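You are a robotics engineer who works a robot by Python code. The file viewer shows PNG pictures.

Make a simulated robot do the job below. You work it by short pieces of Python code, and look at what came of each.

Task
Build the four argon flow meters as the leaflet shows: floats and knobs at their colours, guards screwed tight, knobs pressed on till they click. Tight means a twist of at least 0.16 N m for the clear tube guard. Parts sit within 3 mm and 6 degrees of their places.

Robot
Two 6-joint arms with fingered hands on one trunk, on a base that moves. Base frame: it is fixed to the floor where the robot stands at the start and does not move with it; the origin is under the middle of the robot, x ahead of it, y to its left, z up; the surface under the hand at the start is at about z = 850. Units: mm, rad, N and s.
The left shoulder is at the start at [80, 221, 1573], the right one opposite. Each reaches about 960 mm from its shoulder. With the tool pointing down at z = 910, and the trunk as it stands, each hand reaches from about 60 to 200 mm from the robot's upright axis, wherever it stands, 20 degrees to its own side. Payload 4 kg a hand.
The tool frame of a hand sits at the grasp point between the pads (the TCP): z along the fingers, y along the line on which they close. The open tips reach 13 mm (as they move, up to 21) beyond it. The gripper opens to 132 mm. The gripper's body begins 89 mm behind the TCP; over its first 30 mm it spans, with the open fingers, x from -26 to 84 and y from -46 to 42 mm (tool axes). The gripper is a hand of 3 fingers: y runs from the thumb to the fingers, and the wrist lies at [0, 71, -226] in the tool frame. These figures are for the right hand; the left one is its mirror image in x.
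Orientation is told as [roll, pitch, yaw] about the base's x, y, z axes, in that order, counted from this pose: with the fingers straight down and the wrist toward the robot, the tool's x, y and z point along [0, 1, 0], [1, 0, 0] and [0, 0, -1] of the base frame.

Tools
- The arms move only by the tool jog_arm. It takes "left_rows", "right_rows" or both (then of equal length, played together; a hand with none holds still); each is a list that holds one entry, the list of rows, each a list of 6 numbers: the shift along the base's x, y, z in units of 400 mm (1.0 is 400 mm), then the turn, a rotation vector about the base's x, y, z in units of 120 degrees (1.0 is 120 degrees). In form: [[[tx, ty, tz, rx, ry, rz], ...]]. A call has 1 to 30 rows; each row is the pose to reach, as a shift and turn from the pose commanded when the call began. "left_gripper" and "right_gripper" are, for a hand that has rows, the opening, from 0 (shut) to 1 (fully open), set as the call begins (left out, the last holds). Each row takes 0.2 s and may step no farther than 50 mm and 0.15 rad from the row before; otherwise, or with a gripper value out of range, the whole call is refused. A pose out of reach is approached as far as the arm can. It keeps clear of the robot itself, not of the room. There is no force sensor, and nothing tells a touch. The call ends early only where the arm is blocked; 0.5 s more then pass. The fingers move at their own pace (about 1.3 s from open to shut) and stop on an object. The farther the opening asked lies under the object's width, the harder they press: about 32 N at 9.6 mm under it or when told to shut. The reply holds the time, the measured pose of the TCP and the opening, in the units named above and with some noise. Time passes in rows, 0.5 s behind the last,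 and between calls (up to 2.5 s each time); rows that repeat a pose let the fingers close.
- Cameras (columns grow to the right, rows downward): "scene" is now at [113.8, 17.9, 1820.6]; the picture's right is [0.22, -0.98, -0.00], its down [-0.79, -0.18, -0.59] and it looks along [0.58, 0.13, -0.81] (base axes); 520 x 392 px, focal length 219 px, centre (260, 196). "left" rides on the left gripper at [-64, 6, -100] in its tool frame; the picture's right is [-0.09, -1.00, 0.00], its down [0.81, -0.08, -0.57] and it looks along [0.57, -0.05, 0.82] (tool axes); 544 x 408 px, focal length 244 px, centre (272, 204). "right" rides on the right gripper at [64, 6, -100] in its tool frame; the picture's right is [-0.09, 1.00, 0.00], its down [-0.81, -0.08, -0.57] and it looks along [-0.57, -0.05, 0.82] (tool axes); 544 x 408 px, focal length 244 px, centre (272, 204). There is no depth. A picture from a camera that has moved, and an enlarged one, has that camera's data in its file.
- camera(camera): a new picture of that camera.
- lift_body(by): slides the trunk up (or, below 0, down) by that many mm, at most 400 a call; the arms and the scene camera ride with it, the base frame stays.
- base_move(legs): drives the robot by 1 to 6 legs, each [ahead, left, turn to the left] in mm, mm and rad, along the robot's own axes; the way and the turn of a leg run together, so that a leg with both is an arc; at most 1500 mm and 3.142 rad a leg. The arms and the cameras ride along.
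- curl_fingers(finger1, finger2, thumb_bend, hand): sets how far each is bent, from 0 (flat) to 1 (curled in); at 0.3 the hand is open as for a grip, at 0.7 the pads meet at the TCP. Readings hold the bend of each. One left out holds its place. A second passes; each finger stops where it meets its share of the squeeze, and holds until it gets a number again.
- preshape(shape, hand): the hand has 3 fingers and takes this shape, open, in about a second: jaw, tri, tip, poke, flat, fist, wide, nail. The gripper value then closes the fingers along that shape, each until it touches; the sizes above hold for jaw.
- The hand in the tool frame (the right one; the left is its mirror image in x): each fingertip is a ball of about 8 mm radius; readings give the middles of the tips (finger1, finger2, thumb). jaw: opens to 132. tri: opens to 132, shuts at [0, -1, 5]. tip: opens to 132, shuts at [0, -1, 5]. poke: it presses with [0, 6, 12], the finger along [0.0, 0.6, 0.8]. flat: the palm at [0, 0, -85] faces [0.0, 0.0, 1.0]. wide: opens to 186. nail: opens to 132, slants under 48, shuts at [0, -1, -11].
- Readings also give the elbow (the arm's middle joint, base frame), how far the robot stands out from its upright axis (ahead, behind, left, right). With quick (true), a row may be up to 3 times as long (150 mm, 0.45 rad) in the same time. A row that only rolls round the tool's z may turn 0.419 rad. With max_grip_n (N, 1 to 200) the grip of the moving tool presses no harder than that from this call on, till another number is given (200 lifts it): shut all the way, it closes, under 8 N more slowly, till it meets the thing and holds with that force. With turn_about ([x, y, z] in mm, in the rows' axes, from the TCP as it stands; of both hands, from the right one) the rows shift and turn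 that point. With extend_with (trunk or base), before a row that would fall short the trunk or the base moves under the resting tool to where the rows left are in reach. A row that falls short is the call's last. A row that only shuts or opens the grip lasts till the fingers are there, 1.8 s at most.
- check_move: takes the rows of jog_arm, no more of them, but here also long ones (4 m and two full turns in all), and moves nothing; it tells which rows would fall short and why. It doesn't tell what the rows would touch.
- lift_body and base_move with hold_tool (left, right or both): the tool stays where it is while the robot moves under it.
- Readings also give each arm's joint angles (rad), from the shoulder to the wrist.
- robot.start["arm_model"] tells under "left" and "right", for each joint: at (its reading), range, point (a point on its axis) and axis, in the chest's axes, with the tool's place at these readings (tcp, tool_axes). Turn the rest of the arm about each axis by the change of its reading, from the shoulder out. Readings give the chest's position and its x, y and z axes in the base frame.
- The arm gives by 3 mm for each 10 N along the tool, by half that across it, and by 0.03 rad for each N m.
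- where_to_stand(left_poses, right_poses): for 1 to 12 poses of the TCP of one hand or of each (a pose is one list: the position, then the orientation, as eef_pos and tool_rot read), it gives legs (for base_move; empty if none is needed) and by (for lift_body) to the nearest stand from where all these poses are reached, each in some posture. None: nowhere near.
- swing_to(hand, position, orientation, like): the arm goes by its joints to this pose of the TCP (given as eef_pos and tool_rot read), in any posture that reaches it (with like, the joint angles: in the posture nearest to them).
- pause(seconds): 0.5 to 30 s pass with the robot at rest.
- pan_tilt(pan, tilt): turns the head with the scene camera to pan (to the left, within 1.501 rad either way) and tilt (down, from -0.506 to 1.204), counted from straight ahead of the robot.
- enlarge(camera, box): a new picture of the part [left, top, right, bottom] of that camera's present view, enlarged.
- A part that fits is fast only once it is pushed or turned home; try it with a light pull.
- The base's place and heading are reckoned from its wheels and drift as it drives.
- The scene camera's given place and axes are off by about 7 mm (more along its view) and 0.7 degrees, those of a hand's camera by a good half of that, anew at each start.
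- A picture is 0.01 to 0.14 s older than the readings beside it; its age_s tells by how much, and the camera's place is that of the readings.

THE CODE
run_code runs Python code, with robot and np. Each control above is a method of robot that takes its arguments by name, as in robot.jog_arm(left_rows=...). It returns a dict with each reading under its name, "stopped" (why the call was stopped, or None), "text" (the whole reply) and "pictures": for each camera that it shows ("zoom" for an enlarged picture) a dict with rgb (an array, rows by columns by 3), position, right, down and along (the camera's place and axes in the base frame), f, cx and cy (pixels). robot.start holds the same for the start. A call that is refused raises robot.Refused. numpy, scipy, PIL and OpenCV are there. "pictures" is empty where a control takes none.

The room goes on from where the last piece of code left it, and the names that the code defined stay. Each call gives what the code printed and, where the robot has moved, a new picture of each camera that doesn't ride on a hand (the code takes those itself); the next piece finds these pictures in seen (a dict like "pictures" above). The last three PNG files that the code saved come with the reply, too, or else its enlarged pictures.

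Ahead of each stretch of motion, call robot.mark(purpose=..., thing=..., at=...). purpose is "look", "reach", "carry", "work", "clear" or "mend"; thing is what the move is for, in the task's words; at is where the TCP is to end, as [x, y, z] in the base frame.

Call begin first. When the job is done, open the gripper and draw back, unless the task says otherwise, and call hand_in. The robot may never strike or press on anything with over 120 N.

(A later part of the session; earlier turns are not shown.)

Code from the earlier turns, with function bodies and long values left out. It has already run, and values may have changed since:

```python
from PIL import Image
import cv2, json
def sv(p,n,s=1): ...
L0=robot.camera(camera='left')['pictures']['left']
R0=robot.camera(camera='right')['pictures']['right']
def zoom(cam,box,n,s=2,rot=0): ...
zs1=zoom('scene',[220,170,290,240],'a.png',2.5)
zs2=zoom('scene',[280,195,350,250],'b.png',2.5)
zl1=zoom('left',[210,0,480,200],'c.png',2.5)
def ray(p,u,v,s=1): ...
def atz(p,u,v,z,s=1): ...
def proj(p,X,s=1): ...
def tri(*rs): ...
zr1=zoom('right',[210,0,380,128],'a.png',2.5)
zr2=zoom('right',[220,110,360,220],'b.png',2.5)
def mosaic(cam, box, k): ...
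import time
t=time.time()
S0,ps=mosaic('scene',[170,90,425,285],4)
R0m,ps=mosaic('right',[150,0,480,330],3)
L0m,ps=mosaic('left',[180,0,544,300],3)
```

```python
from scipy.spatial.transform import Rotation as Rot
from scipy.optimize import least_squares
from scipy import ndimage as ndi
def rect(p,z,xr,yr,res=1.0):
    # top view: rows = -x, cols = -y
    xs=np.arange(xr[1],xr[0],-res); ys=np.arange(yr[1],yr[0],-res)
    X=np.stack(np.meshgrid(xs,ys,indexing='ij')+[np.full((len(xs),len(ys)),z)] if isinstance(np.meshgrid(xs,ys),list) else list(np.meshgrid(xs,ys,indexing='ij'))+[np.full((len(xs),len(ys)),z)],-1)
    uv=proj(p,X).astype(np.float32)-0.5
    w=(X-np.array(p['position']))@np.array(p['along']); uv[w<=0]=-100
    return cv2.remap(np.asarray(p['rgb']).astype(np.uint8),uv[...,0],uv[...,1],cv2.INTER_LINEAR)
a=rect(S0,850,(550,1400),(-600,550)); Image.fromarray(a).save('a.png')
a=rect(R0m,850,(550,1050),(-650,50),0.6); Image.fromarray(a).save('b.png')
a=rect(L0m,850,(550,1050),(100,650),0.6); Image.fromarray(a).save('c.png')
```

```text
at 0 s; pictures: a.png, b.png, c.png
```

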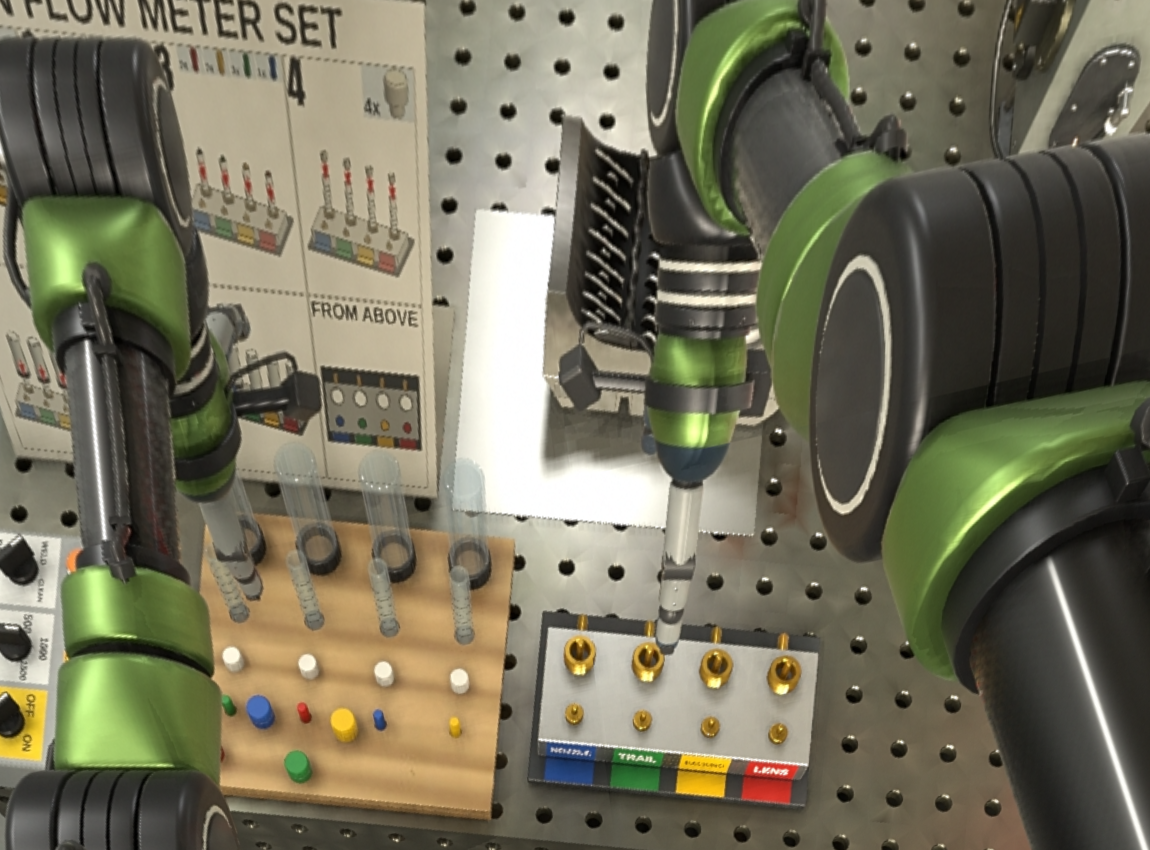

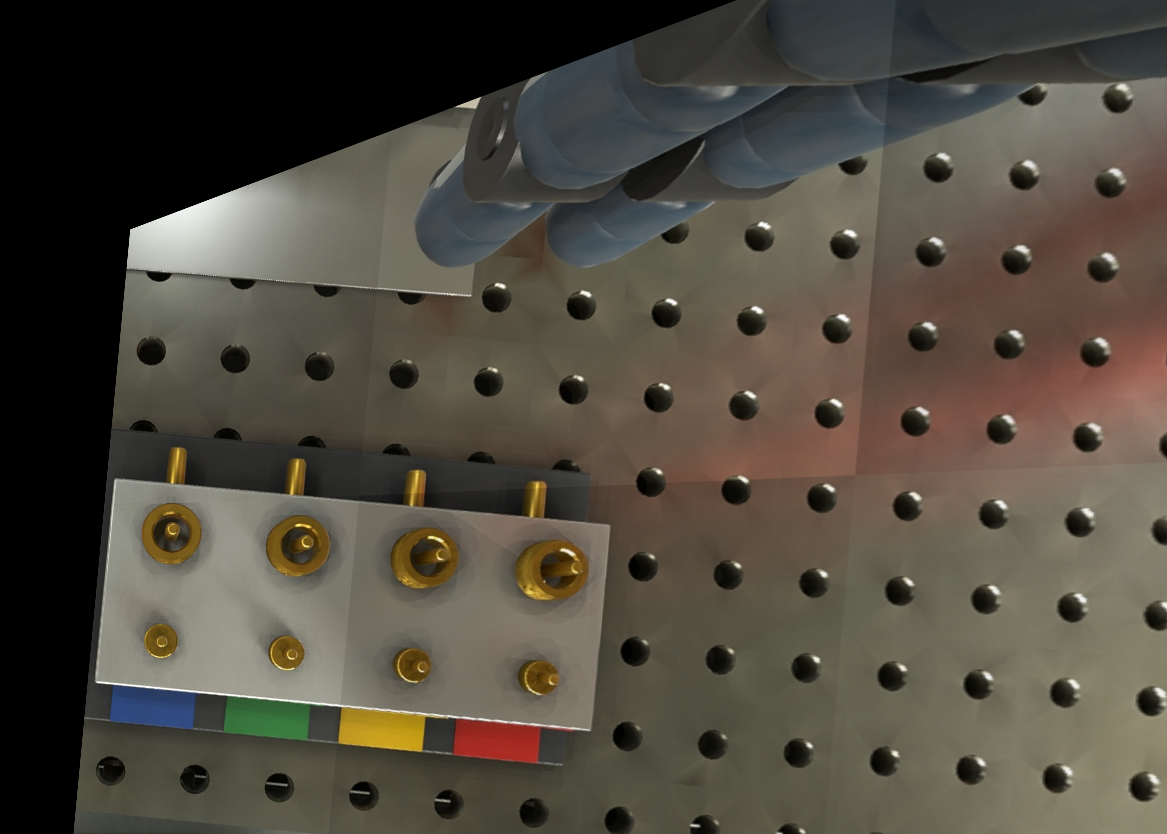

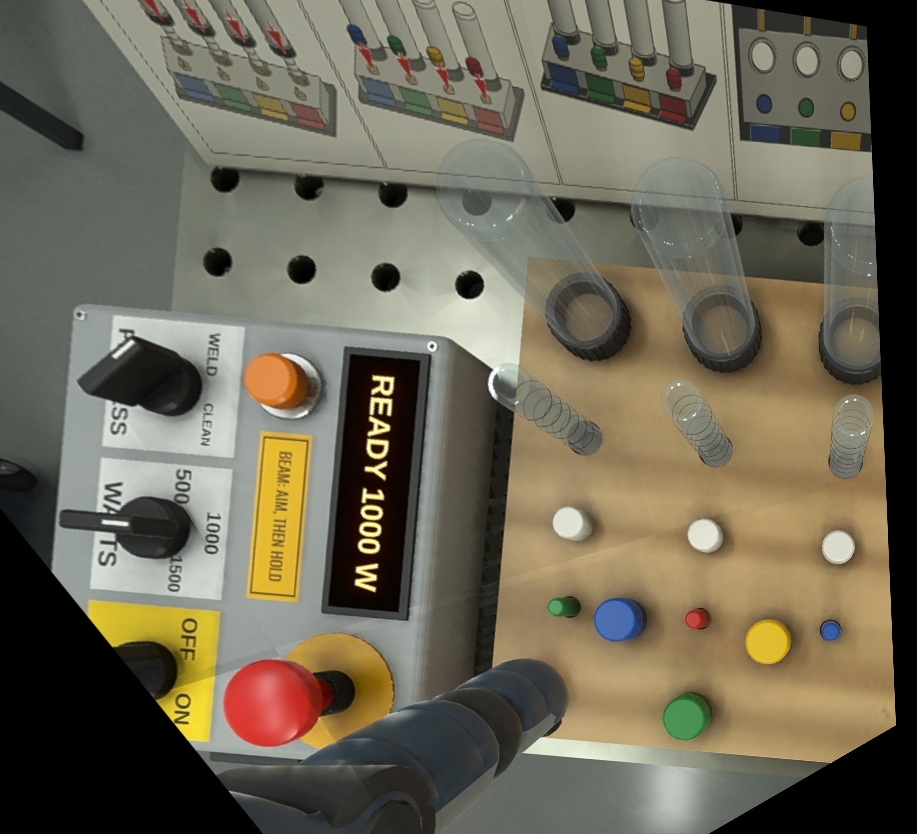

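```python
def Rcam(p): return np.array([p['right'],p['down'],p['along']],float).T
def withpose(p,R,t):
    q=dict(p); q['right'],q['down'],q['along']=R[:,0],R[:,1],R[:,2]; q['position']=np.array(t,float); return q
def orth(R):
    U,_,Vt=np.linalg.svd(R); return U@Vt
def samp(p,X):
    uv=proj(p,X)-0.5
    img=p.setdefault('_f',np.asarray(p['rgb']).astype(np.float32))
    sh=uv.shape[:-1]; uv=uv.reshape(-1,2)
    out=np.stack([ndi.map_coordinates(img[...,c],[uv[:,1],uv[:,0]],order=1,cval=np.nan) for c in range(3)],-1)
    return out.reshape(sh+(3,))
GR=dict(o=np.array([587.,-16.,850.]),yaw=np.radians(-5.4))
def gpt(i,j):
    c,s=np.cos(GR['yaw']),np.sin(GR['yaw'])
    return GR['o']+50*np.array([c*i-s*j,s*i+c*j,0])
def findhole(p,C,search=10):
    # coarse: darkest disc
    g=np.arange(-search-14,search+14.01,0.5)
    X=C+np.stack(list(np.meshgrid(g,g,indexing='ij'))+[np.zeros((len(g),len(g)))],-1)
    if (C-p['position'])@p['along']<30: return None
    I=samp(p,X).mean(-1)
    if np.isnan(I).mean()>0.3: return None
    I=np.nan_to_num(I,nan=np.nanmedian(I))
    k=np.arange(-14,14.01,0.5); rr=np.hypot(*np.meshgrid(k,k))
    K=(rr<8)/(rr<8).sum()-((rr>9.5)&(rr<13))/((rr>9.5)&(rr<13)).sum()
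    sc=cv2.filter2D(I,-1,K)[28:-28,28:-28]
    a,b=np.unravel_index(np.argmin(sc),sc.shape); c=C+np.array([g[28+a],g[28+b],0])
    th=np.linspace(0,2*np.pi,48,endpoint=False); r=np.arange(5,13.01,0.1)
    for it in range(2):
        D=np.stack([np.cos(th),np.sin(th),0*th],-1)
        P=samp(p,c+r[None,:,None]*D[:,None,:])
        if np.isnan(P).any(): return None
        G=P.mean(-1); bg=G[:,r>11].mean(1)
        if bg.std()>0.12*bg.mean() or G[:,r<6].mean()>0.65*bg.mean(): return None
        pts=[]
        for k in range(len(th)):
            d=bg[k]-G[k]; mx=d[(r>6.5)&(r<10)].max()
            if mx<0.35*bg[k] or (-d[(r>6)&(r<10)]).max()>0.25*bg[k]: continue
            idx=np.where(d>mx/2)[0]; i=idx[-1]
            if i>=len(r)-1: continue
            e=r[i]+0.1*(d[i]-mx/2)/(d[i]-d[i+1]); pts.append(c+e*D[k])
        if len(pts)<26: return None
        pts=np.array(pts)
        f=least_squares(lambda x:np.append(np.hypot(pts[:,0]-x[0],pts[:,1]-x[1])-x[2],0.5*(x[2]-8.7)),[c[0],c[1],8.7],loss='soft_l1',f_scale=0.15)
        c=np.array([f.x[0],f.x[1],C[2]])
    e=np.sqrt(np.mean(f.fun[:-1]**2))
    if e>0.45 or abs(f.x[2]-8.6)>0.8: return None
    return c,f.x[2],e
def holes(p,search=10,maxd=1600):
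    out=[]
    H,W=p['rgb'].shape[:2]
    for i in range(0,20):
        for j in range(-13,12):
            C=gpt(i,j)
            if (C-p['position'])@p['along']<30 or np.linalg.norm(C-p['position'])>maxd: continue
            u=proj(p,C)
            if not(0<u[0]<W and 0<u[1]<H): continue
            h=findhole(p,C,search)
            if h: out.append((i,j,proj(p,h[0]),h[1],h[2]))
    return out
def pnp(p,hs,prior=(20,0.05)):
    R0_=orth(Rcam(p)); t0=np.array(p['position'],float)
    X=np.array([gpt(h[0],h[1]) for h in hs]); U=np.array([h[2] for h in hs])
    dist=np.linalg.norm(X-t0,axis=1)
    def mk(x): return withpose(p,Rot.from_rotvec(x[3:]).as_matrix()@R0_,t0+x[:3])
    def res(x):
        return np.concatenate([((proj(mk(x),X)-U)*(dist/p['f'])[:,None]).ravel()/0.15,x[:3]/prior[0],x[3:]/prior[1]])
    f=least_squares(res,np.zeros(6),loss='soft_l1',x_scale=[1,1,1,.003,.003,.003])
    e=np.hypot(*f.fun[:-6].reshape(-1,2).T)*0.15
    return mk(f.x),f.x,e
def calib(p,search=16,verbose=True,maxd=1600):
    q=p
    for s in (search,4):
        hs=holes(q,s,maxd)
        q,x,e=pnp(p,hs)
        hs=[h for h,ee in zip(hs,e) if ee<max(0.6,3*np.median(e))]
        q,x,e=pnp(p,hs)
    if verbose: print(len(hs),'holes; shift',x[:3].round(2).tolist(),'rot deg',np.degrees(x[3:]).round(2).tolist(),'err',np.median(e).round(2),e.max().round(2),'r',np.median([h[3] for h in hs]).round(2))
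    return q,hs
S0c,hS0=calib(S0,20); R0c,hR0=calib(R0m); L0c,hL0=calib(L0m)
print([(h[0],h[1]) for h in hL0])
```

```text
40 holes; shift [-0.22, -11.55, 4.91] rot deg [-0.51, 0.03, -0.22] err 0.09 0.52 r 8.38
49 holes; shift [-3.95, -2.46, -4.89] rot deg [0.49, -0.31, 0.11] err 0.08 0.29 r 8.47
5 holes; shift [-6.06, -5.19, 0.13] rot deg [-0.39, 0.06, -0.4] err 0.02 0.03 r 8.43
[(5, 8), (5, 9), (5, 10), (5, 11), (6, 8)]
at 0 s; pictures: none, as the robot has not moved
```

```python
def like(z,pc): return withpose(z,Rcam(pc),pc['position'])
a1=like(zs1,S0c); a2=like(zs2,S0c); l1=like(zl1,L0c); r1=like(zr1,R0c); r2=like(zr2,R0c)
for n,a,b in [('stop3',(694,527),(940,180)),('stop2',(505,474),(789,560)),('stop1',(320,424),(676,838)),('fblue',(654,620),(1192,232)),('fred',(460,565),(989,630)),('fgreen',(271,513),(845,912)),('kyel',(557,616),(1139,440)),('kblue',(348,545),(920,805)),('kgreen',(405,688),(1254,712)),('tube3',(738,312),(602,102)),('tube2',(543,261),(487,548)),('tube3b',(735,440),(712,133)),('tube2b',(551,389),(603,493)),('tube1b',(371,340),(521,765)),('g2top',(600,80),(150,475)),('g2ring',(604,238),(355,432))]:
    print(n,*tri(ray(a1,*a,2.5),ray(l1,*b,2.5)))
for n,a,p,b in [('pin1',(312,269),r1,(850,361)),('pin2',(548,332),r1,(801,911)),('pin3',(789,398),r2,(824,523)),('pin4',(1033,466),r2,(790,906)),('st1',(262,454),r1,(403,358)),('st2',(502,520),r1,(414,893)),('st3',(747,589),r2,(426,495)),('st4',(997,659),r2,(434,874)),('ring1',(305,294),r1,(839,356)),('ring3',(776,421),r2,(818,483)),('ring4',(1019,486),r2,(785,860)),('cornBL',(211,209),r1,(1068,48)),('cornFL',(120,524),r1,(203,46)),('cornBR',(1141,457),r2,(923,977)),('cornFR',(1099,803),r2,(296,975)),('plateFR',(1087,942),r2,(175,916))]:
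    print(n,*tri(ray(a2,*a,2.5),ray(p,*b,2.5)))
```

```text
stop3 [712.3 140.4 880.8] [0.2, 0.2]
stop2 [719.2 213.7 881.3] [0.3, 0.3]
stop1 [727.1 287.7 879.1] [0.2, 0.2]
fblue [666.7 144.8 886.9] [0.1, 0.1]
fred [673.7 218.3 887. ] [0.1, 0.1]
fgreen [680.7 291.5 885.9] [0.3, 0.3]
kyel [661.1 178.8 886.3] [0.3, 0.3]
kblue [673.6 260.1 885.9] [0.4, 0.4]
kgreen [620.8 223.7 886. ] [0.3, 0.3]
tube3 [761.2 136.  949.4] [0.3, 0.3]
tube2 [768.4 209.2 949.3] [0.2, 0.2]
tube3b [761.6 135.5 868.9] [0.3, 0.3]
tube2b [768.9 209.3 869. ] [0.2, 0.2]
tube1b [776.  283.3 869.2] [0.2, 0.2]
g2top [821.7 199.8 991.1] [0.5, 0.5]
g2ring [829.6 202.8 889.2] [0.3, 0.3]
pin1 [721.2 -49.4 909.7] [0.2, 0.2]
pin2 [ 714.8 -115.1  910.4] [0.3, 0.3]
pin3 [ 708.8 -180.8  909.5] [0.1, 0.1]
pin4 [ 702.4 -246.3  909.2] [0.5, 0.5]
st1 [665.5 -44.1 899.9] [0.4, 0.4]
st2 [ 659.2 -109.7  900.8] [0.6, 0.6]
st3 [ 652.9 -175.1  900.8] [0.6, 0.6]
st4 [ 646.6 -240.5  901.2] [0.8, 0.8]
ring1 [721.8 -49.4 895.6] [0.2, 0.2]
ring3 [ 709.3 -180.6  896.5] [0.4, 0.4]
ring4 [ 702.9 -245.9  897.2] [0.4, 0.4]
cornBL [751.7 -20.  884.6] [0.1, 0.1]
cornFL [643.8  -9.8 885.5] [0.2, 0.2]
cornBR [ 727.4 -281.9  884.6] [0.1, 0.1]
cornFR [ 618.9 -271.   885.3] [0.2, 0.2]
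plateFR [ 593.1 -276.5  857.1] [0.2, 0.2]
at 0 s; pictures: none, as the robot has not moved
```

```python
AM=robot.start['arm_model']
R_DOWN=np.array([[0,1,0],[1,0,0],[0,0,-1.]]).T
def rpy2R(r): return Rot.from_euler('xyz',r).as_matrix()@R_DOWN
def R2rpy(R): return Rot.from_matrix(R@R_DOWN.T).as_euler('xyz')
def Ryaw(y,pitch=0,roll=0): return rpy2R([roll,pitch,y])
JI=[0,1,3,4,5,6]
def fk(hand,q,pts=False):
    m=AM[hand]; R=np.eye(3); t=np.zeros(3); P=[];A=[]
    for k,i in enumerate(JI):
        p=np.array(m['point'][i]); a=np.array(m['axis'][i]); a=a/np.linalg.norm(a)
        P.append(R@p+t); A.append(R@a)
        Ri=Rot.from_rotvec(a*(q[k]-m['at'][i])).as_matrix()
        t=t+R@(p-Ri@p); R=R@Ri
    out=(R@np.array(m['tcp'])+t, R@orth(np.array(m['tool_axes']).T))
    return out+(np.array(P),np.array(A)) if pts else out
def lim(hand): return np.array([AM[hand]['range'][i] for i in JI])
def ik(hand,p,R,q0,n=60):
    q=np.array(q0,float); L=lim(hand)
    for it in range(n):
        t,Rr,P,A=fk(hand,q,True)
        e=np.concatenate([(p-t)/300,Rot.from_matrix(R@Rr.T).as_rotvec()])
        if np.abs(e).max()<1e-4: return q,True
        J=np.concatenate([np.cross(A,t-P).T/300,A.T])
        dq=np.linalg.solve(J.T@J+1e-4*np.eye(6),J.T@e); dq*=min(1,0.4/np.abs(dq).max())
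        q=np.clip(q+dq,L[:,0],L[:,1])
    return q,False
qL=np.array(robot.start['left_joint angles'])[JI]; qR=np.array(robot.start['right_joint angles'])[JI]
np.set_printoptions(precision=2,suppress=True,linewidth=170)
print(fk('left',qL)[0],fk('right',qR)[0])
for hand,q0,sy in (('left',qL,221),):
  for cz in (1250,1350,1450):
    for px,py in ((720,0),(720,-250),(570,0),(570,-250),(570,-450)):
        row=[]
        for sgn in (1,-1):
            q=q0.copy()
            best=[]
            for yaw in np.radians(np.arange(0,200,30))*sgn:
                q,ok=ik(hand,np.array([px,sy+py,930-cz]),Ryaw(yaw),q if True else q0)
                best.append('%d:%s'%(round(np.degrees(yaw)),('%.1f/%.1f'%(q[2],q[4]) if ok else 'X')))
            row+=best[::-1] if sgn==1 else best[1:]
        print(cz,px,py,' '.join(row))
```

```text
[ 720.52  220.4  -459.11] [ 668.29  -99.21 -464.5 ]
1250 720 0 180:X 150:X 120:X 90:X 60:X 30:X 0:X -30:X -60:X -90:X -120:X -150:X -180:X
1250 720 -250 180:X 150:1.2/-1.4 120:1.1/-1.5 90:0.9/-1.7 60:0.5/-1.8 30:X 0:X -30:X -60:X -90:X -120:0.8/-1.7 -150:1.1/-1.5 -180:1.2/-1.4
1250 570 0 180:X 150:2.0/-1.8 120:1.9/-2.0 90:X 60:X 30:X 0:X -30:X -60:X -90:X -120:1.9/-2.0 -150:2.0/-1.8 -180:X
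1250 570 -250 180:X 150:X 120:1.8/-1.7 90:1.7/-1.9 60:X 30:X 0:X -30:X -60:X -90:X -120:X -150:1.7/-1.9 -180:1.8/-1.7
1250 570 -450 180:1.3/-1.6 150:1.3/-1.4 120:X 90:X 60:X 30:X 0:X -30:X -60:X -90:X -120:X -150:X -180:X
1350 720 0 180:X 150:1.3/-1.3 120:1.1/-1.5 90:0.9/-1.8 60:0.5/-2.0 30:X 0:X -30:X -60:0.5/-2.0 -90:0.9/-1.8 -120:1.1/-1.5 -150:1.3/-1.3 -180:X
1350 720 -250 180:X 150:1.1/-1.2 120:1.0/-1.3 90:0.7/-1.5 60:X 30:X 0:X -30:X -60:X -90:X -120:0.5/-1.5 -150:0.9/-1.4 -180:1.1/-1.2
1350 570 0 180:X 150:1.9/-1.6 120:1.8/-1.8 90:X 60:X 30:X 0:X -30:X -60:X -90:X -120:1.8/-1.8 -150:1.9/-1.6 -180:X
1350 570 -250 180:X 150:X 120:1.7/-1.5 90:1.6/-1.7 60:1.4/-2.0 30:X 0:X -30:X -60:X -90:X -120:1.4/-1.9 -150:1.6/-1.7 -180:1.7/-1.5
1350 570 -450 180:X 150:X 120:1.2/-1.2 90:1.1/-1.4 60:0.8/-1.6 30:X 0:X -30:X -60:X -90:X -120:X -150:X -180:X
1450 720 0 180:X 150:1.1/-1.1 120:0.9/-1.3 90:0.5/-1.5 60:X 30:X 0:X -30:X -60:X -90:0.5/-1.5 -120:0.9/-1.3 -150:1.1/-1.1 -180:X
1450 720 -250 180:X 150:X 120:X 90:X 60:X 30:X 0:X -30:X -60:X -90:X -120:X -150:0.5/-1.1 -180:0.8/-0.9
1450 570 0 180:X 150:1.7/-1.3 120:1.6/-1.6 90:1.5/-1.8 60:X 30:X 0:X -30:X -60:X -90:1.5/-1.8 -120:1.6/-1.6 -150:1.7/-1.3 -180:X
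1450 570 -250 180:X 150:X 120:1.5/-1.3 90:1.4/-1.5 60:1.2/-1.8 30:X 0:X -30:X -60:X -90:1.0/-2.0 -120:1.2/-1.7 -150:1.4/-1.5 -180:1.5/-1.2
1450 570 -450 180:X 150:X 120:1.0/-1.0 90:0.8/-1.1 60:X 30:X 0:X -30:X -60:X -90:X -120:X -150:X -180:X
at 0 s; pictures: none, as the robot has not moved
```

```python
zb=like(zoom('scene',[170,160,250,240],'a.png',2.5),S0c)
zc=like(zoom('left',[240,160,420,330],'b.png',2.5),L0c)
def aik(hand,p,R,flip=False):
    # good start value for the numeric solution, elbow down, wrist pitch negative
    m=AM[hand]; sy=np.array(m['point'][1])
    w=p+R@np.array([0,71,-226.]); d=w-sy
    az=np.arctan2(d[1],d[0]); r=np.hypot(d[0],d[1]); 
    return az,r,d[2]
def yawrange(hand,p,y0=120,step=5,margin=0.06):
    sg=1 if hand=='right' else -1
    L=lim(hand)
    az=np.arctan2(p[1]+221*sg,p[0]-73)
    q=None
    for q0 in ([-sg*az,0.8,1.2,sg*0.6,-1.5,sg*2.0],[-sg*az,0.8,1.2,-sg*0.6,-1.5,-sg*2.0],[-sg*az,0.8,1.2,sg*0.6,-1.5,-sg*2.0],[-sg*az,0.8,1.2,-sg*0.6,-1.5,sg*2.0]):
        qq,ok=ik(hand,p,Ryaw(az+np.radians(sg*y0)),q0)
        if ok and qq[4]<0: q=qq;break
    if q is None: return None
    out=[]
    for s in (-1,1):
        qq=q.copy(); y=np.degrees(az)+sg*y0
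        while True:
            q2,ok=ik(hand,p,Ryaw(np.radians(y+s*step)),qq,15)
            if not ok or (q2-L[:,0]).min()<margin or (L[:,1]-q2).min()<margin or q2[2]<0.25: break
            qq=q2; y+=s*step
        out.append(int(round(y)))
    return out,q
print(yawrange('right',np.array([550,-221,-450.])))
for dz in (-300,-400,-450,-500,-550,-600,-650,-700):
    print(dz,[(r,(lambda a:a[0] if a else None)(yawrange('right',np.array([r,-221,dz],float)))) for r in (400,450,500,550,600,650,700)])
```

```text
([100, 165], array([-0.14,  0.24,  1.83, -0.65, -1.73, -2.17]))
-300 [(400, None), (450, None), (500, None), (550, None), (600, [120, 160]), (650, [115, 165]), (700, [100, 165])]
-400 [(400, [120, 165]), (450, [120, 165]), (500, [115, 165]), (550, [110, 165]), (600, [105, 165]), (650, [95, 165]), (700, [85, 165])]
-450 [(400, [110, 165]), (450, [105, 165]), (500, [105, 165]), (550, [100, 165]), (600, [95, 165]), (650, [85, 165]), (700, [70, 165])]
-500 [(400, [100, 170]), (450, [95, 170]), (500, [95, 170]), (550, [90, 165]), (600, [80, 170]), (650, [70, 170]), (700, [60, 170])]
-550 [(400, [90, 170]), (450, [85, 170]), (500, [85, 170]), (550, [80, 170]), (600, [70, 170]), (650, [45, 170]), (700, [80, 170])]
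-600 [(400, [80, 170]), (450, [75, 170]), (500, [70, 170]), (550, [65, 170]), (600, [50, 170]), (650, [60, 170]), (700, [105, 170])]
-650 [(400, [65, 170]), (450, [60, 170]), (500, [55, 170]), (550, [40, 170]), (600, [40, 170]), (650, [90, 170]), (700, None)]
-700 [(400, [45, 170]), (450, [40, 170]), (500, [-170, 170]), (550, [25, 170]), (600, [85, 170]), (650, None), (700, None)]
at 0 s; pictures: a.png, b.png
```

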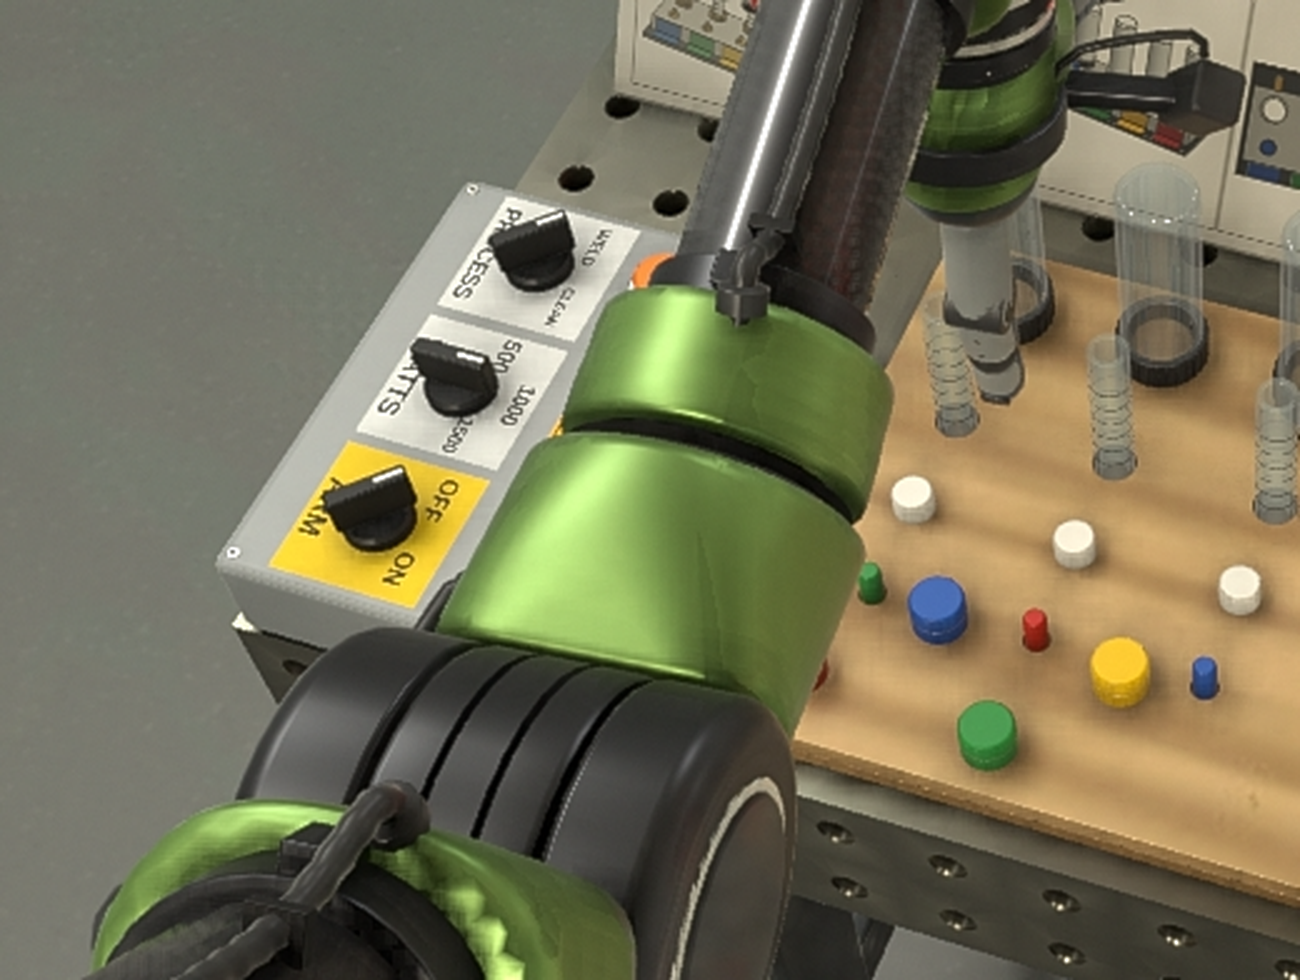

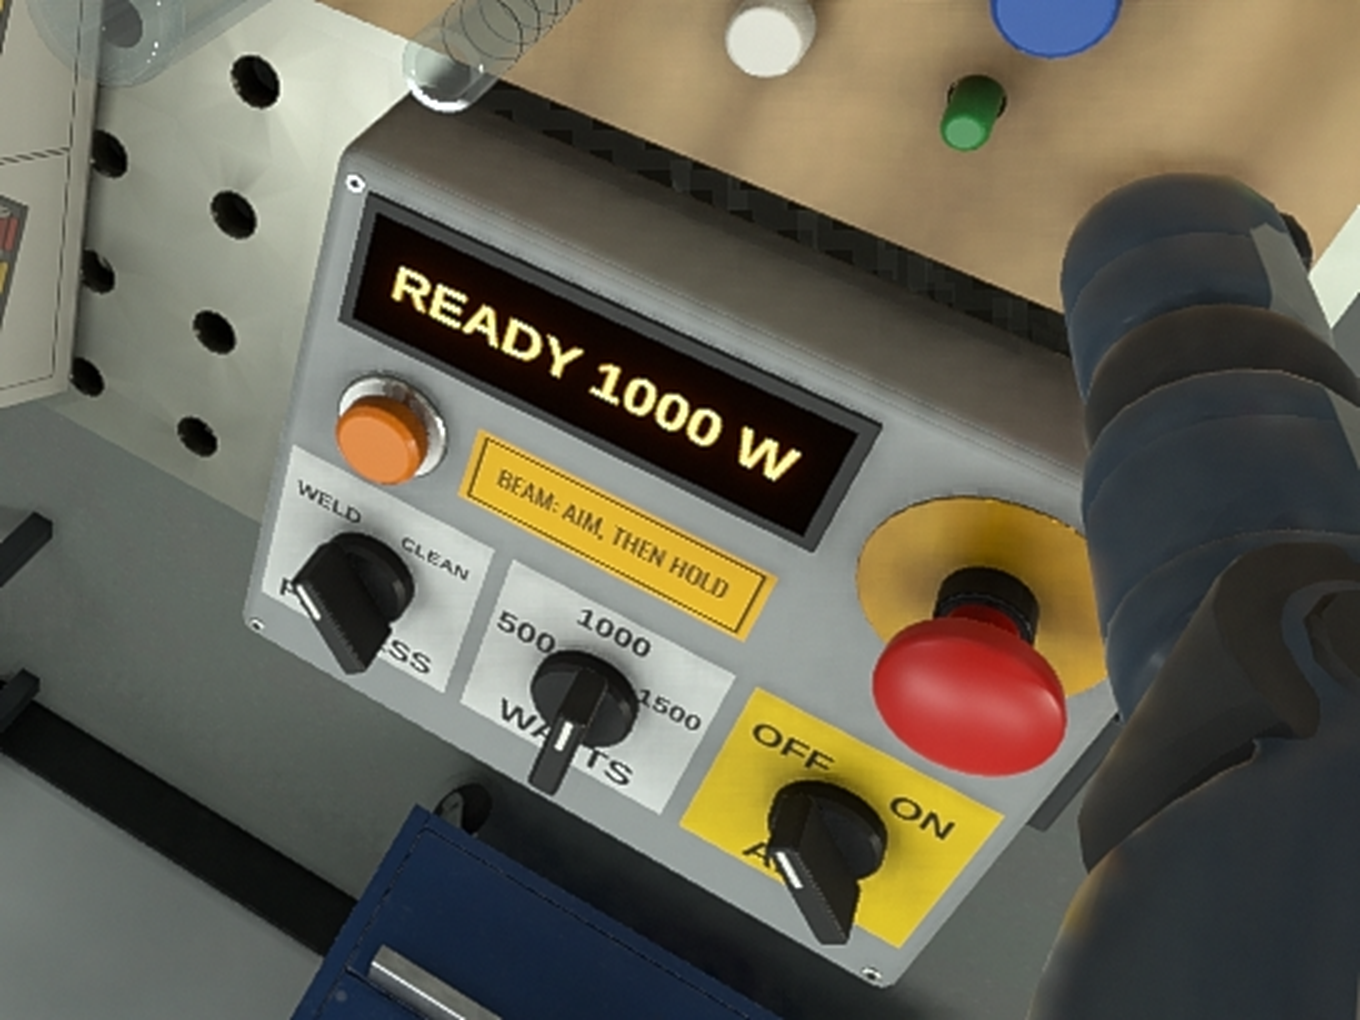

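```python
print(tri(ray(zb,472,189,2.5),ray(zc,258,624,2.5)),tri(ray(zb,232,552,2.5),ray(zc,872,974,2.5)))
zbox=tri(ray(zb,472,189,2.5),ray(zc,258,624,2.5))[0][2]
print('box back right',atz(zc,354,184,zbox,2.5),'estop',atz(zc,970,700,zbox+40,2.5))
print('leaflet foot',atz(S0c,545,490,850,1.3),atz(S0c,193,402,850,1.3),'table front',atz(S0c,540,772,850,1.3))
print('red knob',atz(zb,800,672,877,2.5))
pts={'tubeL':(776,283,935),'tubeR':(754,62,935),'gL':(837,276,970),'gLup':(837,276,1030),'gR':(815,56,970),'fL':(681,291,878),'kL':(630,298,878),'fR':(660,71,878),'s1':(721,-49,990),'s1up':(721,-49,1110),'s4':(702,-246,990),'s4up':(702,-246,1110),'k1':(665,-44,905),'k4':(646,-240,905)}
for bx,by,cz in ((170,230,1490),(170,280,1520),(120,230,1470),(200,230,1540)):
    print(bx,by,cz,{k:(lambda a:a[0] if a else None)(yawrange('right',np.array(v,float)-[bx+6,by,cz],y0=140)) for k,v in pts.items()})
```

```text
(array([831.49, 526.44, 899.43]), [0.4, 0.4]) (array([622.76, 545.58, 900.18]), [0.6, 0.6])
box back right [814.8  348.67 899.43] estop [638.69 393.36 939.43]
leaflet foot [908.59  87.15 850.  ] [947.34 511.06 850.  ] table front [575.79  32.02 850.  ]
red knob [632.64 307.54 877.  ]
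170 230 1490 {'tubeL': [82, 197], 'tubeR': [76, 176], 'gL': [109, 194], 'gLup': [89, 194], 'gR': [75, 175], 'fL': [78, 203], 'kL': [97, 207], 'fR': [79, 179], 's1': [83, 158], 's1up': [108, 158], 's4': [56, 136], 's4up': [81, 136], 'k1': [68, 163], 'k4': [38, 138]}
170 280 1520 {'tubeL': [68, 193], 'tubeR': [65, 170], 'gL': [100, 190], 'gLup': [75, 190], 'gR': [55, 170], 'fL': [63, 198], 'kL': [87, 202], 'fR': [62, 172], 's1': [67, 157], 's1up': [92, 152], 's4': [36, 136], 's4up': [66, 131], 'k1': [51, 156], 'k4': [18, 133]}
120 230 1470 {'tubeL': [110, 195], 'tubeR': [70, 175], 'gL': [138, 193], 'gLup': [123, 193], 'gR': [54, 174], 'fL': [60, 200], 'kL': [89, 204], 'fR': [78, 178], 's1': [79, 159], 's1up': [104, 159], 's4': [53, 138], 's4up': [78, 138], 'k1': [69, 164], 'k4': [41, 141]}
200 230 1540 {'tubeL': [84, 199], 'tubeR': [66, 176], 'gL': [111, 196], 'gLup': [81, 196], 'gR': [65, 175], 'fL': [-135, 205], 'kL': [79, 209], 'fR': [64, 179], 's1': [73, 163], 's1up': [98, 158], 's4': [44, 139], 's4up': [69, 134], 'k1': [57, 162], 'k4': [26, 136]}
at 0 s; pictures: none, as the robot has not moved
```

```python
for bx,by,cz in ((170,-230,1520),(170,-280,1500),(190,-260,1520),(190,-300,1530),(150,-260,1480)):
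    print(bx,by,cz,{k:(lambda a:a[0] if a else None)(yawrange('left',np.array(v,float)-[bx+6,by,cz],y0=140)) for k,v in pts.items()})
```

```text
170 -230 1520 {'tubeL': [-141, -46], 'tubeR': [-162, -52], 'gL': [-144, -79], 'gLup': [-144, -54], 'gR': [-163, -48], 'fL': [-135, 5], 'kL': [-131, 4], 'fR': [-159, -49], 's1': [-175, -90], 's1up': [-170, -110], 's4': [-198, -108], 's4up': [-193, -133], 'k1': [-175, -75], 'k4': [-200, -95]}
170 -280 1500 {'tubeL': [-137, -57], 'tubeR': [-157, -52], 'gL': [-140, -85], 'gLup': [-140, -65], 'gR': [-159, -49], 'fL': [-131, -16], 'kL': [-127, 213], 'fR': [-152, -47], 's1': [-169, -84], 's1up': [-164, -109], 's4': [-192, -107], 's4up': [-187, -132], 'k1': [-168, -73], 'k4': [-195, -95]}
190 -260 1520 {'tubeL': [-138, -43], 'tubeR': [-158, -53], 'gL': [-141, -71], 'gLup': [-141, -51], 'gR': [-160, -50], 'fL': [-131, 4], 'kL': [-127, 13], 'fR': [-154, -44], 's1': [-171, -86], 's1up': [-166, -111], 's4': [-196, -106], 's4up': [-191, -131], 'k1': [-171, -71], 'k4': [-198, -93]}
190 -300 1530 {'tubeL': [-134, -64], 'tubeR': [-154, -44], 'gL': [-138, -88], 'gLup': [-138, -68], 'gR': [-156, -36], 'fL': [-128, -33], 'kL': [-124, 6], 'fR': [-149, -34], 's1': [-166, -81], 's1up': [-161, -101], 's4': [-191, -101], 's4up': [-186, -126], 'k1': [-165, -60], 'k4': [-193, -88]}
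150 -260 1480 {'tubeL': [-140, -55], 'tubeR': [-159, -59], 'gL': [-143, -88], 'gLup': [-143, -68], 'gR': [-161, -51], 'fL': [-134, -9], 'kL': [-130, -10], 'fR': [-156, -56], 's1': [-166, -91], 's1up': [-166, -116], 's4': [-189, -109], 's4up': [-189, -134], 'k1': [-171, -76], 'k4': [-196, -101]}
at 0 s; pictures: none, as the robot has not moved
```

```python
F0=robot.camera(camera='scene')['pictures']['scene']
zf=zoom('scene',[190,200,470,392],'a.png',2.5)
Image.fromarray(rect(F0,0,(-100,1300),(-1200,600),1.5)).save('b.png')
for z in (200,300,400): print(z,atz(F0,262,327,z),atz(F0,298,345,z))
print('stand foot',atz(S0c,1060,360,850,1.3))
```

```text
200 [263.85  39.43 200.  ] [ 219.5  -195.72  200.  ]
300 [254.59  38.1  300.  ] [ 212.98 -182.54  300.  ]
400 [245.33  36.78 400.  ] [ 206.46 -169.36  400.  ]
stand foot [1247.34 -486.02  850.  ]
at 0 s; pictures: a.png, b.png
```

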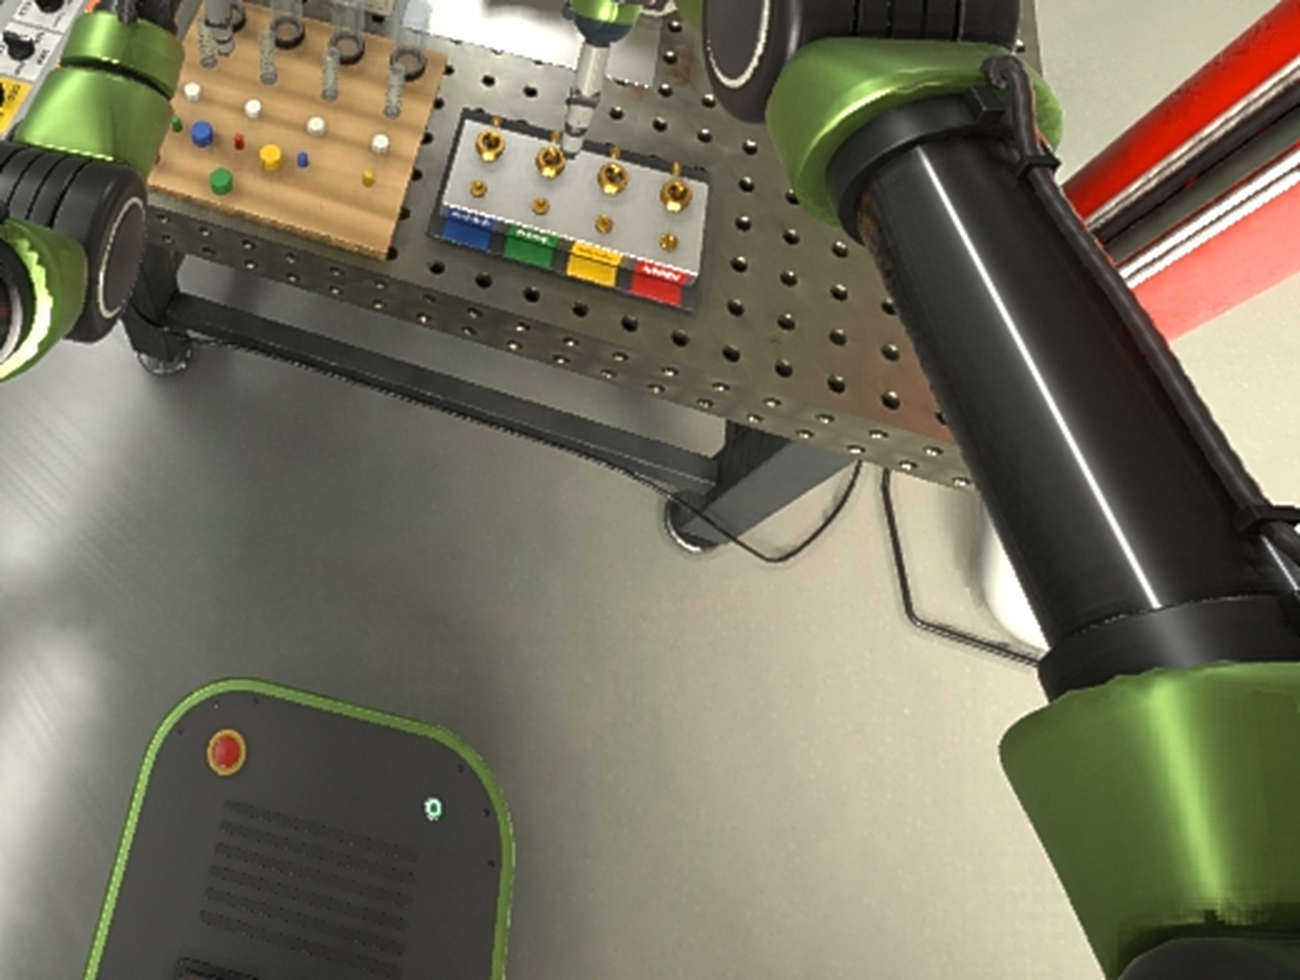

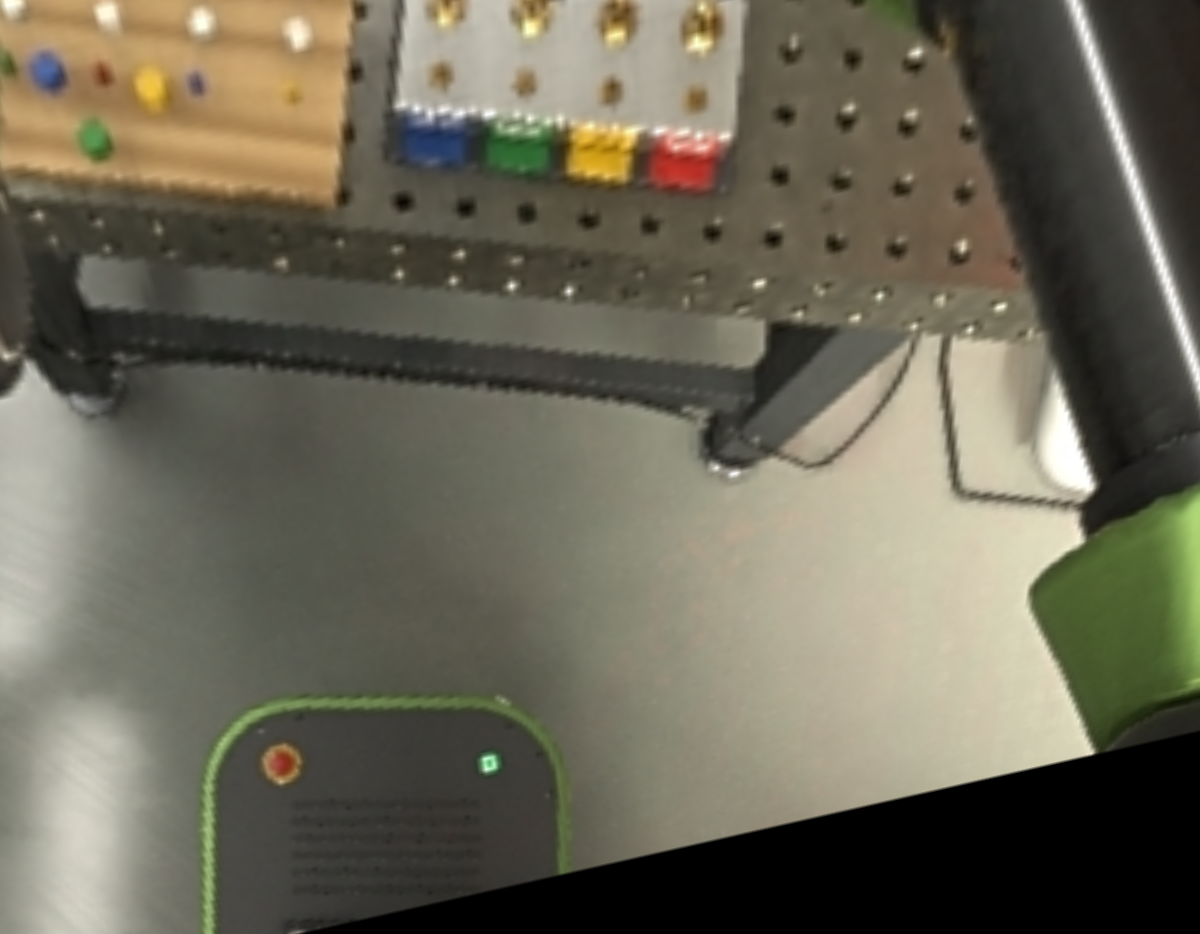

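```python
def solve(hand,p,R,chest):
    best=[]
    rng=np.random.default_rng(0); L=lim(hand)
    for k in range(30):
        q0=rng.uniform(L[:,0],L[:,1]); q0[2]=1.3; q0[1]=0.6; q0[0]=0
        q,ok=ik(hand,np.array(p,float)-chest,R,q0)
        if ok and not any(np.abs(q-b).max()<0.05 for b in best): best.append(q)
    return best
b=np.radians(54)
Rpark=Rot.from_rotvec(np.radians(30)*np.array([np.sin(b),-np.cos(b),0])).as_matrix()@Ryaw(b+np.pi/2)
print(Rpark[:,2],R2rpy(Rpark))
Ppark=np.array([565,-365,955.])
CH=np.array([196,-300,1530.])
for q in solve('right',Ppark,Rpark,CH): print(q,(fk('right',q,True)[2]+CH).round(0).tolist())
print('cam',Ppark+Rpark@[64,6,-100],Rpark@[-0.57,-0.05,0.82])
for q in solve('left',[740,110,1080],Ryaw(np.radians(-120)),np.array([6,1,1574.])): print('L now',q)
for q in solve('left',[740,110,1080],Ryaw(np.radians(-120)),CH): print('L then',q)
for q in solve('left',[754,62,935],Ryaw(np.radians(-120)),CH): print('L tube',q)
```

```text
[ 0.29  0.4  -0.87] [-0.52  0.    2.51]
[-0.56 -0.49  2.08 -0.59 -0.95 -1.57] [[269.0, -522.0, 1634.0], [270.0, -521.0, 1530.0], [151.0, -597.0, 1181.0], [245.0, -538.0, 1145.0], [442.0, -415.0, 1150.0], [494.0, -419.0, 1104.0]]
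[-0.56 -0.49  2.08  2.55  0.95  1.57] [[269.0, -522.0, 1634.0], [270.0, -521.0, 1530.0], [151.0, -596.0, 1181.0], [245.0, -538.0, 1145.0], [442.0, -415.0, 1150.0], [494.0, -419.0, 1104.0]]
cam [ 498.18 -446.76 1009.6 ] [ 0.57  0.7  -0.43]
L now [-0.27  0.85  0.68  2.46  1.38  1.4 ]
L now [-0.27  0.85  0.67 -0.69 -1.38 -1.74]
L then [0.29 0.26 1.8  2.68 1.52 0.65]
L then [ 0.29  0.26  1.8  -0.46 -1.52 -2.49]
L tube [0.18 0.2  1.45 2.59 1.21 0.95]
L tube [ 0.18  0.2   1.45 -0.55 -1.21 -2.19]
at 0 s; pictures: none, as the robot has not moved
```

```python
robot.mark(purpose='reach',thing='flow tube (step up to the work stand)',at=[754,62,1040])
r=robot.base_move(legs=[[190,-300,0]]); print(r['stopped'])
r=robot.lift_body(by=-45); print(r['text'])
LAST=r
```

```text
None
time_s: 4.6
left_eef_pos: [918.3, -82.6, 1062.1]
left_tool_rot: [0.001, -0.497, 0.001]
left_finger_gap: 131.9
left_shape: jaw
left_bend: [0.3, 0.3, 0.3]
left_fingertips: [[-11.9, 73.9, 5.2], [11.4, 74.1, 4.0], [0.7, -75.0, 3.8]]
left_joint angles: [0.0, 0.646, 0.0, 1.168, 0.0, -2.009, 0.0]
left_elbow: [524.4, -82.9, 1252.4]
right_eef_pos: [866.8, -400.7, 1058.7]
right_tool_rot: [-0.002, 0.008, 0.0]
right_finger_gap: 131.9
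right_shape: jaw
right_bend: [0.3, 0.3, 0.3]
right_fingertips: [[11.7, 74.1, 4.8], [-12.2, 74.3, 5.0], [-0.3, -75.0, 3.5]]
right_joint angles: [-0.183, 1.211, 0.0, 0.031, 0.124, -1.934, 0.185]
right_elbow: [630.7, -456.8, 1434.6]
trunk travel left (down, up): [-781.0, 59.0]
robot x, y, heading: [191.6, -300.6, 0.001]
stands out: [809.0, 290.0, 293.0, 304.0]
chest position: [197.0, -302.8, 1528.4]
chest axes: [[1.0, -0.0004, -0.0036], [0.0004, 1.0, -0.0004], [0.0036, 0.0004, 1.0]]
head pan, tilt: [0.222, 0.935]
at 5 s; pictures: scene
```

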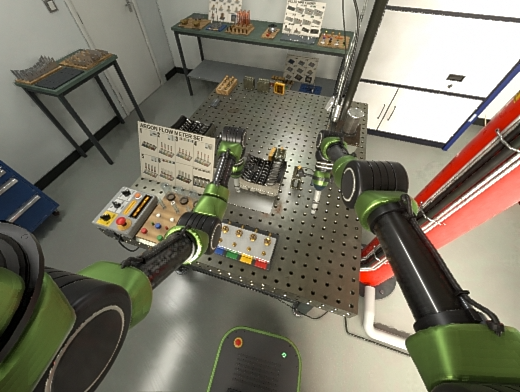

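```python
S1,_=mosaic('scene',[85,110,345,305],4); sv(S1,'a.png',1.3)
zoom('scene',[132,115,222,200],'b.png',2.5)
L1m,_=mosaic('left',[0,0,544,408],2); sv(L1m,'c.png')
R1m,_=mosaic('right',[0,0,544,408],2)
S1c,hS1=calib(S1,20); L1c,hL1=calib(L1m); R1c,hR1=calib(R1m)
READ1=LAST
```

```text
117 holes; shift [-2.71, -8.7, 4.61] rot deg [-0.51, 0.02, -0.32] err 0.09 0.49 r 8.35
56 holes; shift [-6.3, -5.24, -0.88] rot deg [-0.25, 0.05, -0.42] err 0.1 0.49 r 8.4
47 holes; shift [-7.6, -0.3, -5.73] rot deg [0.46, -0.25, 0.01] err 0.07 0.6 r 8.5
at 5 s; pictures: a.png, b.png, c.png
```

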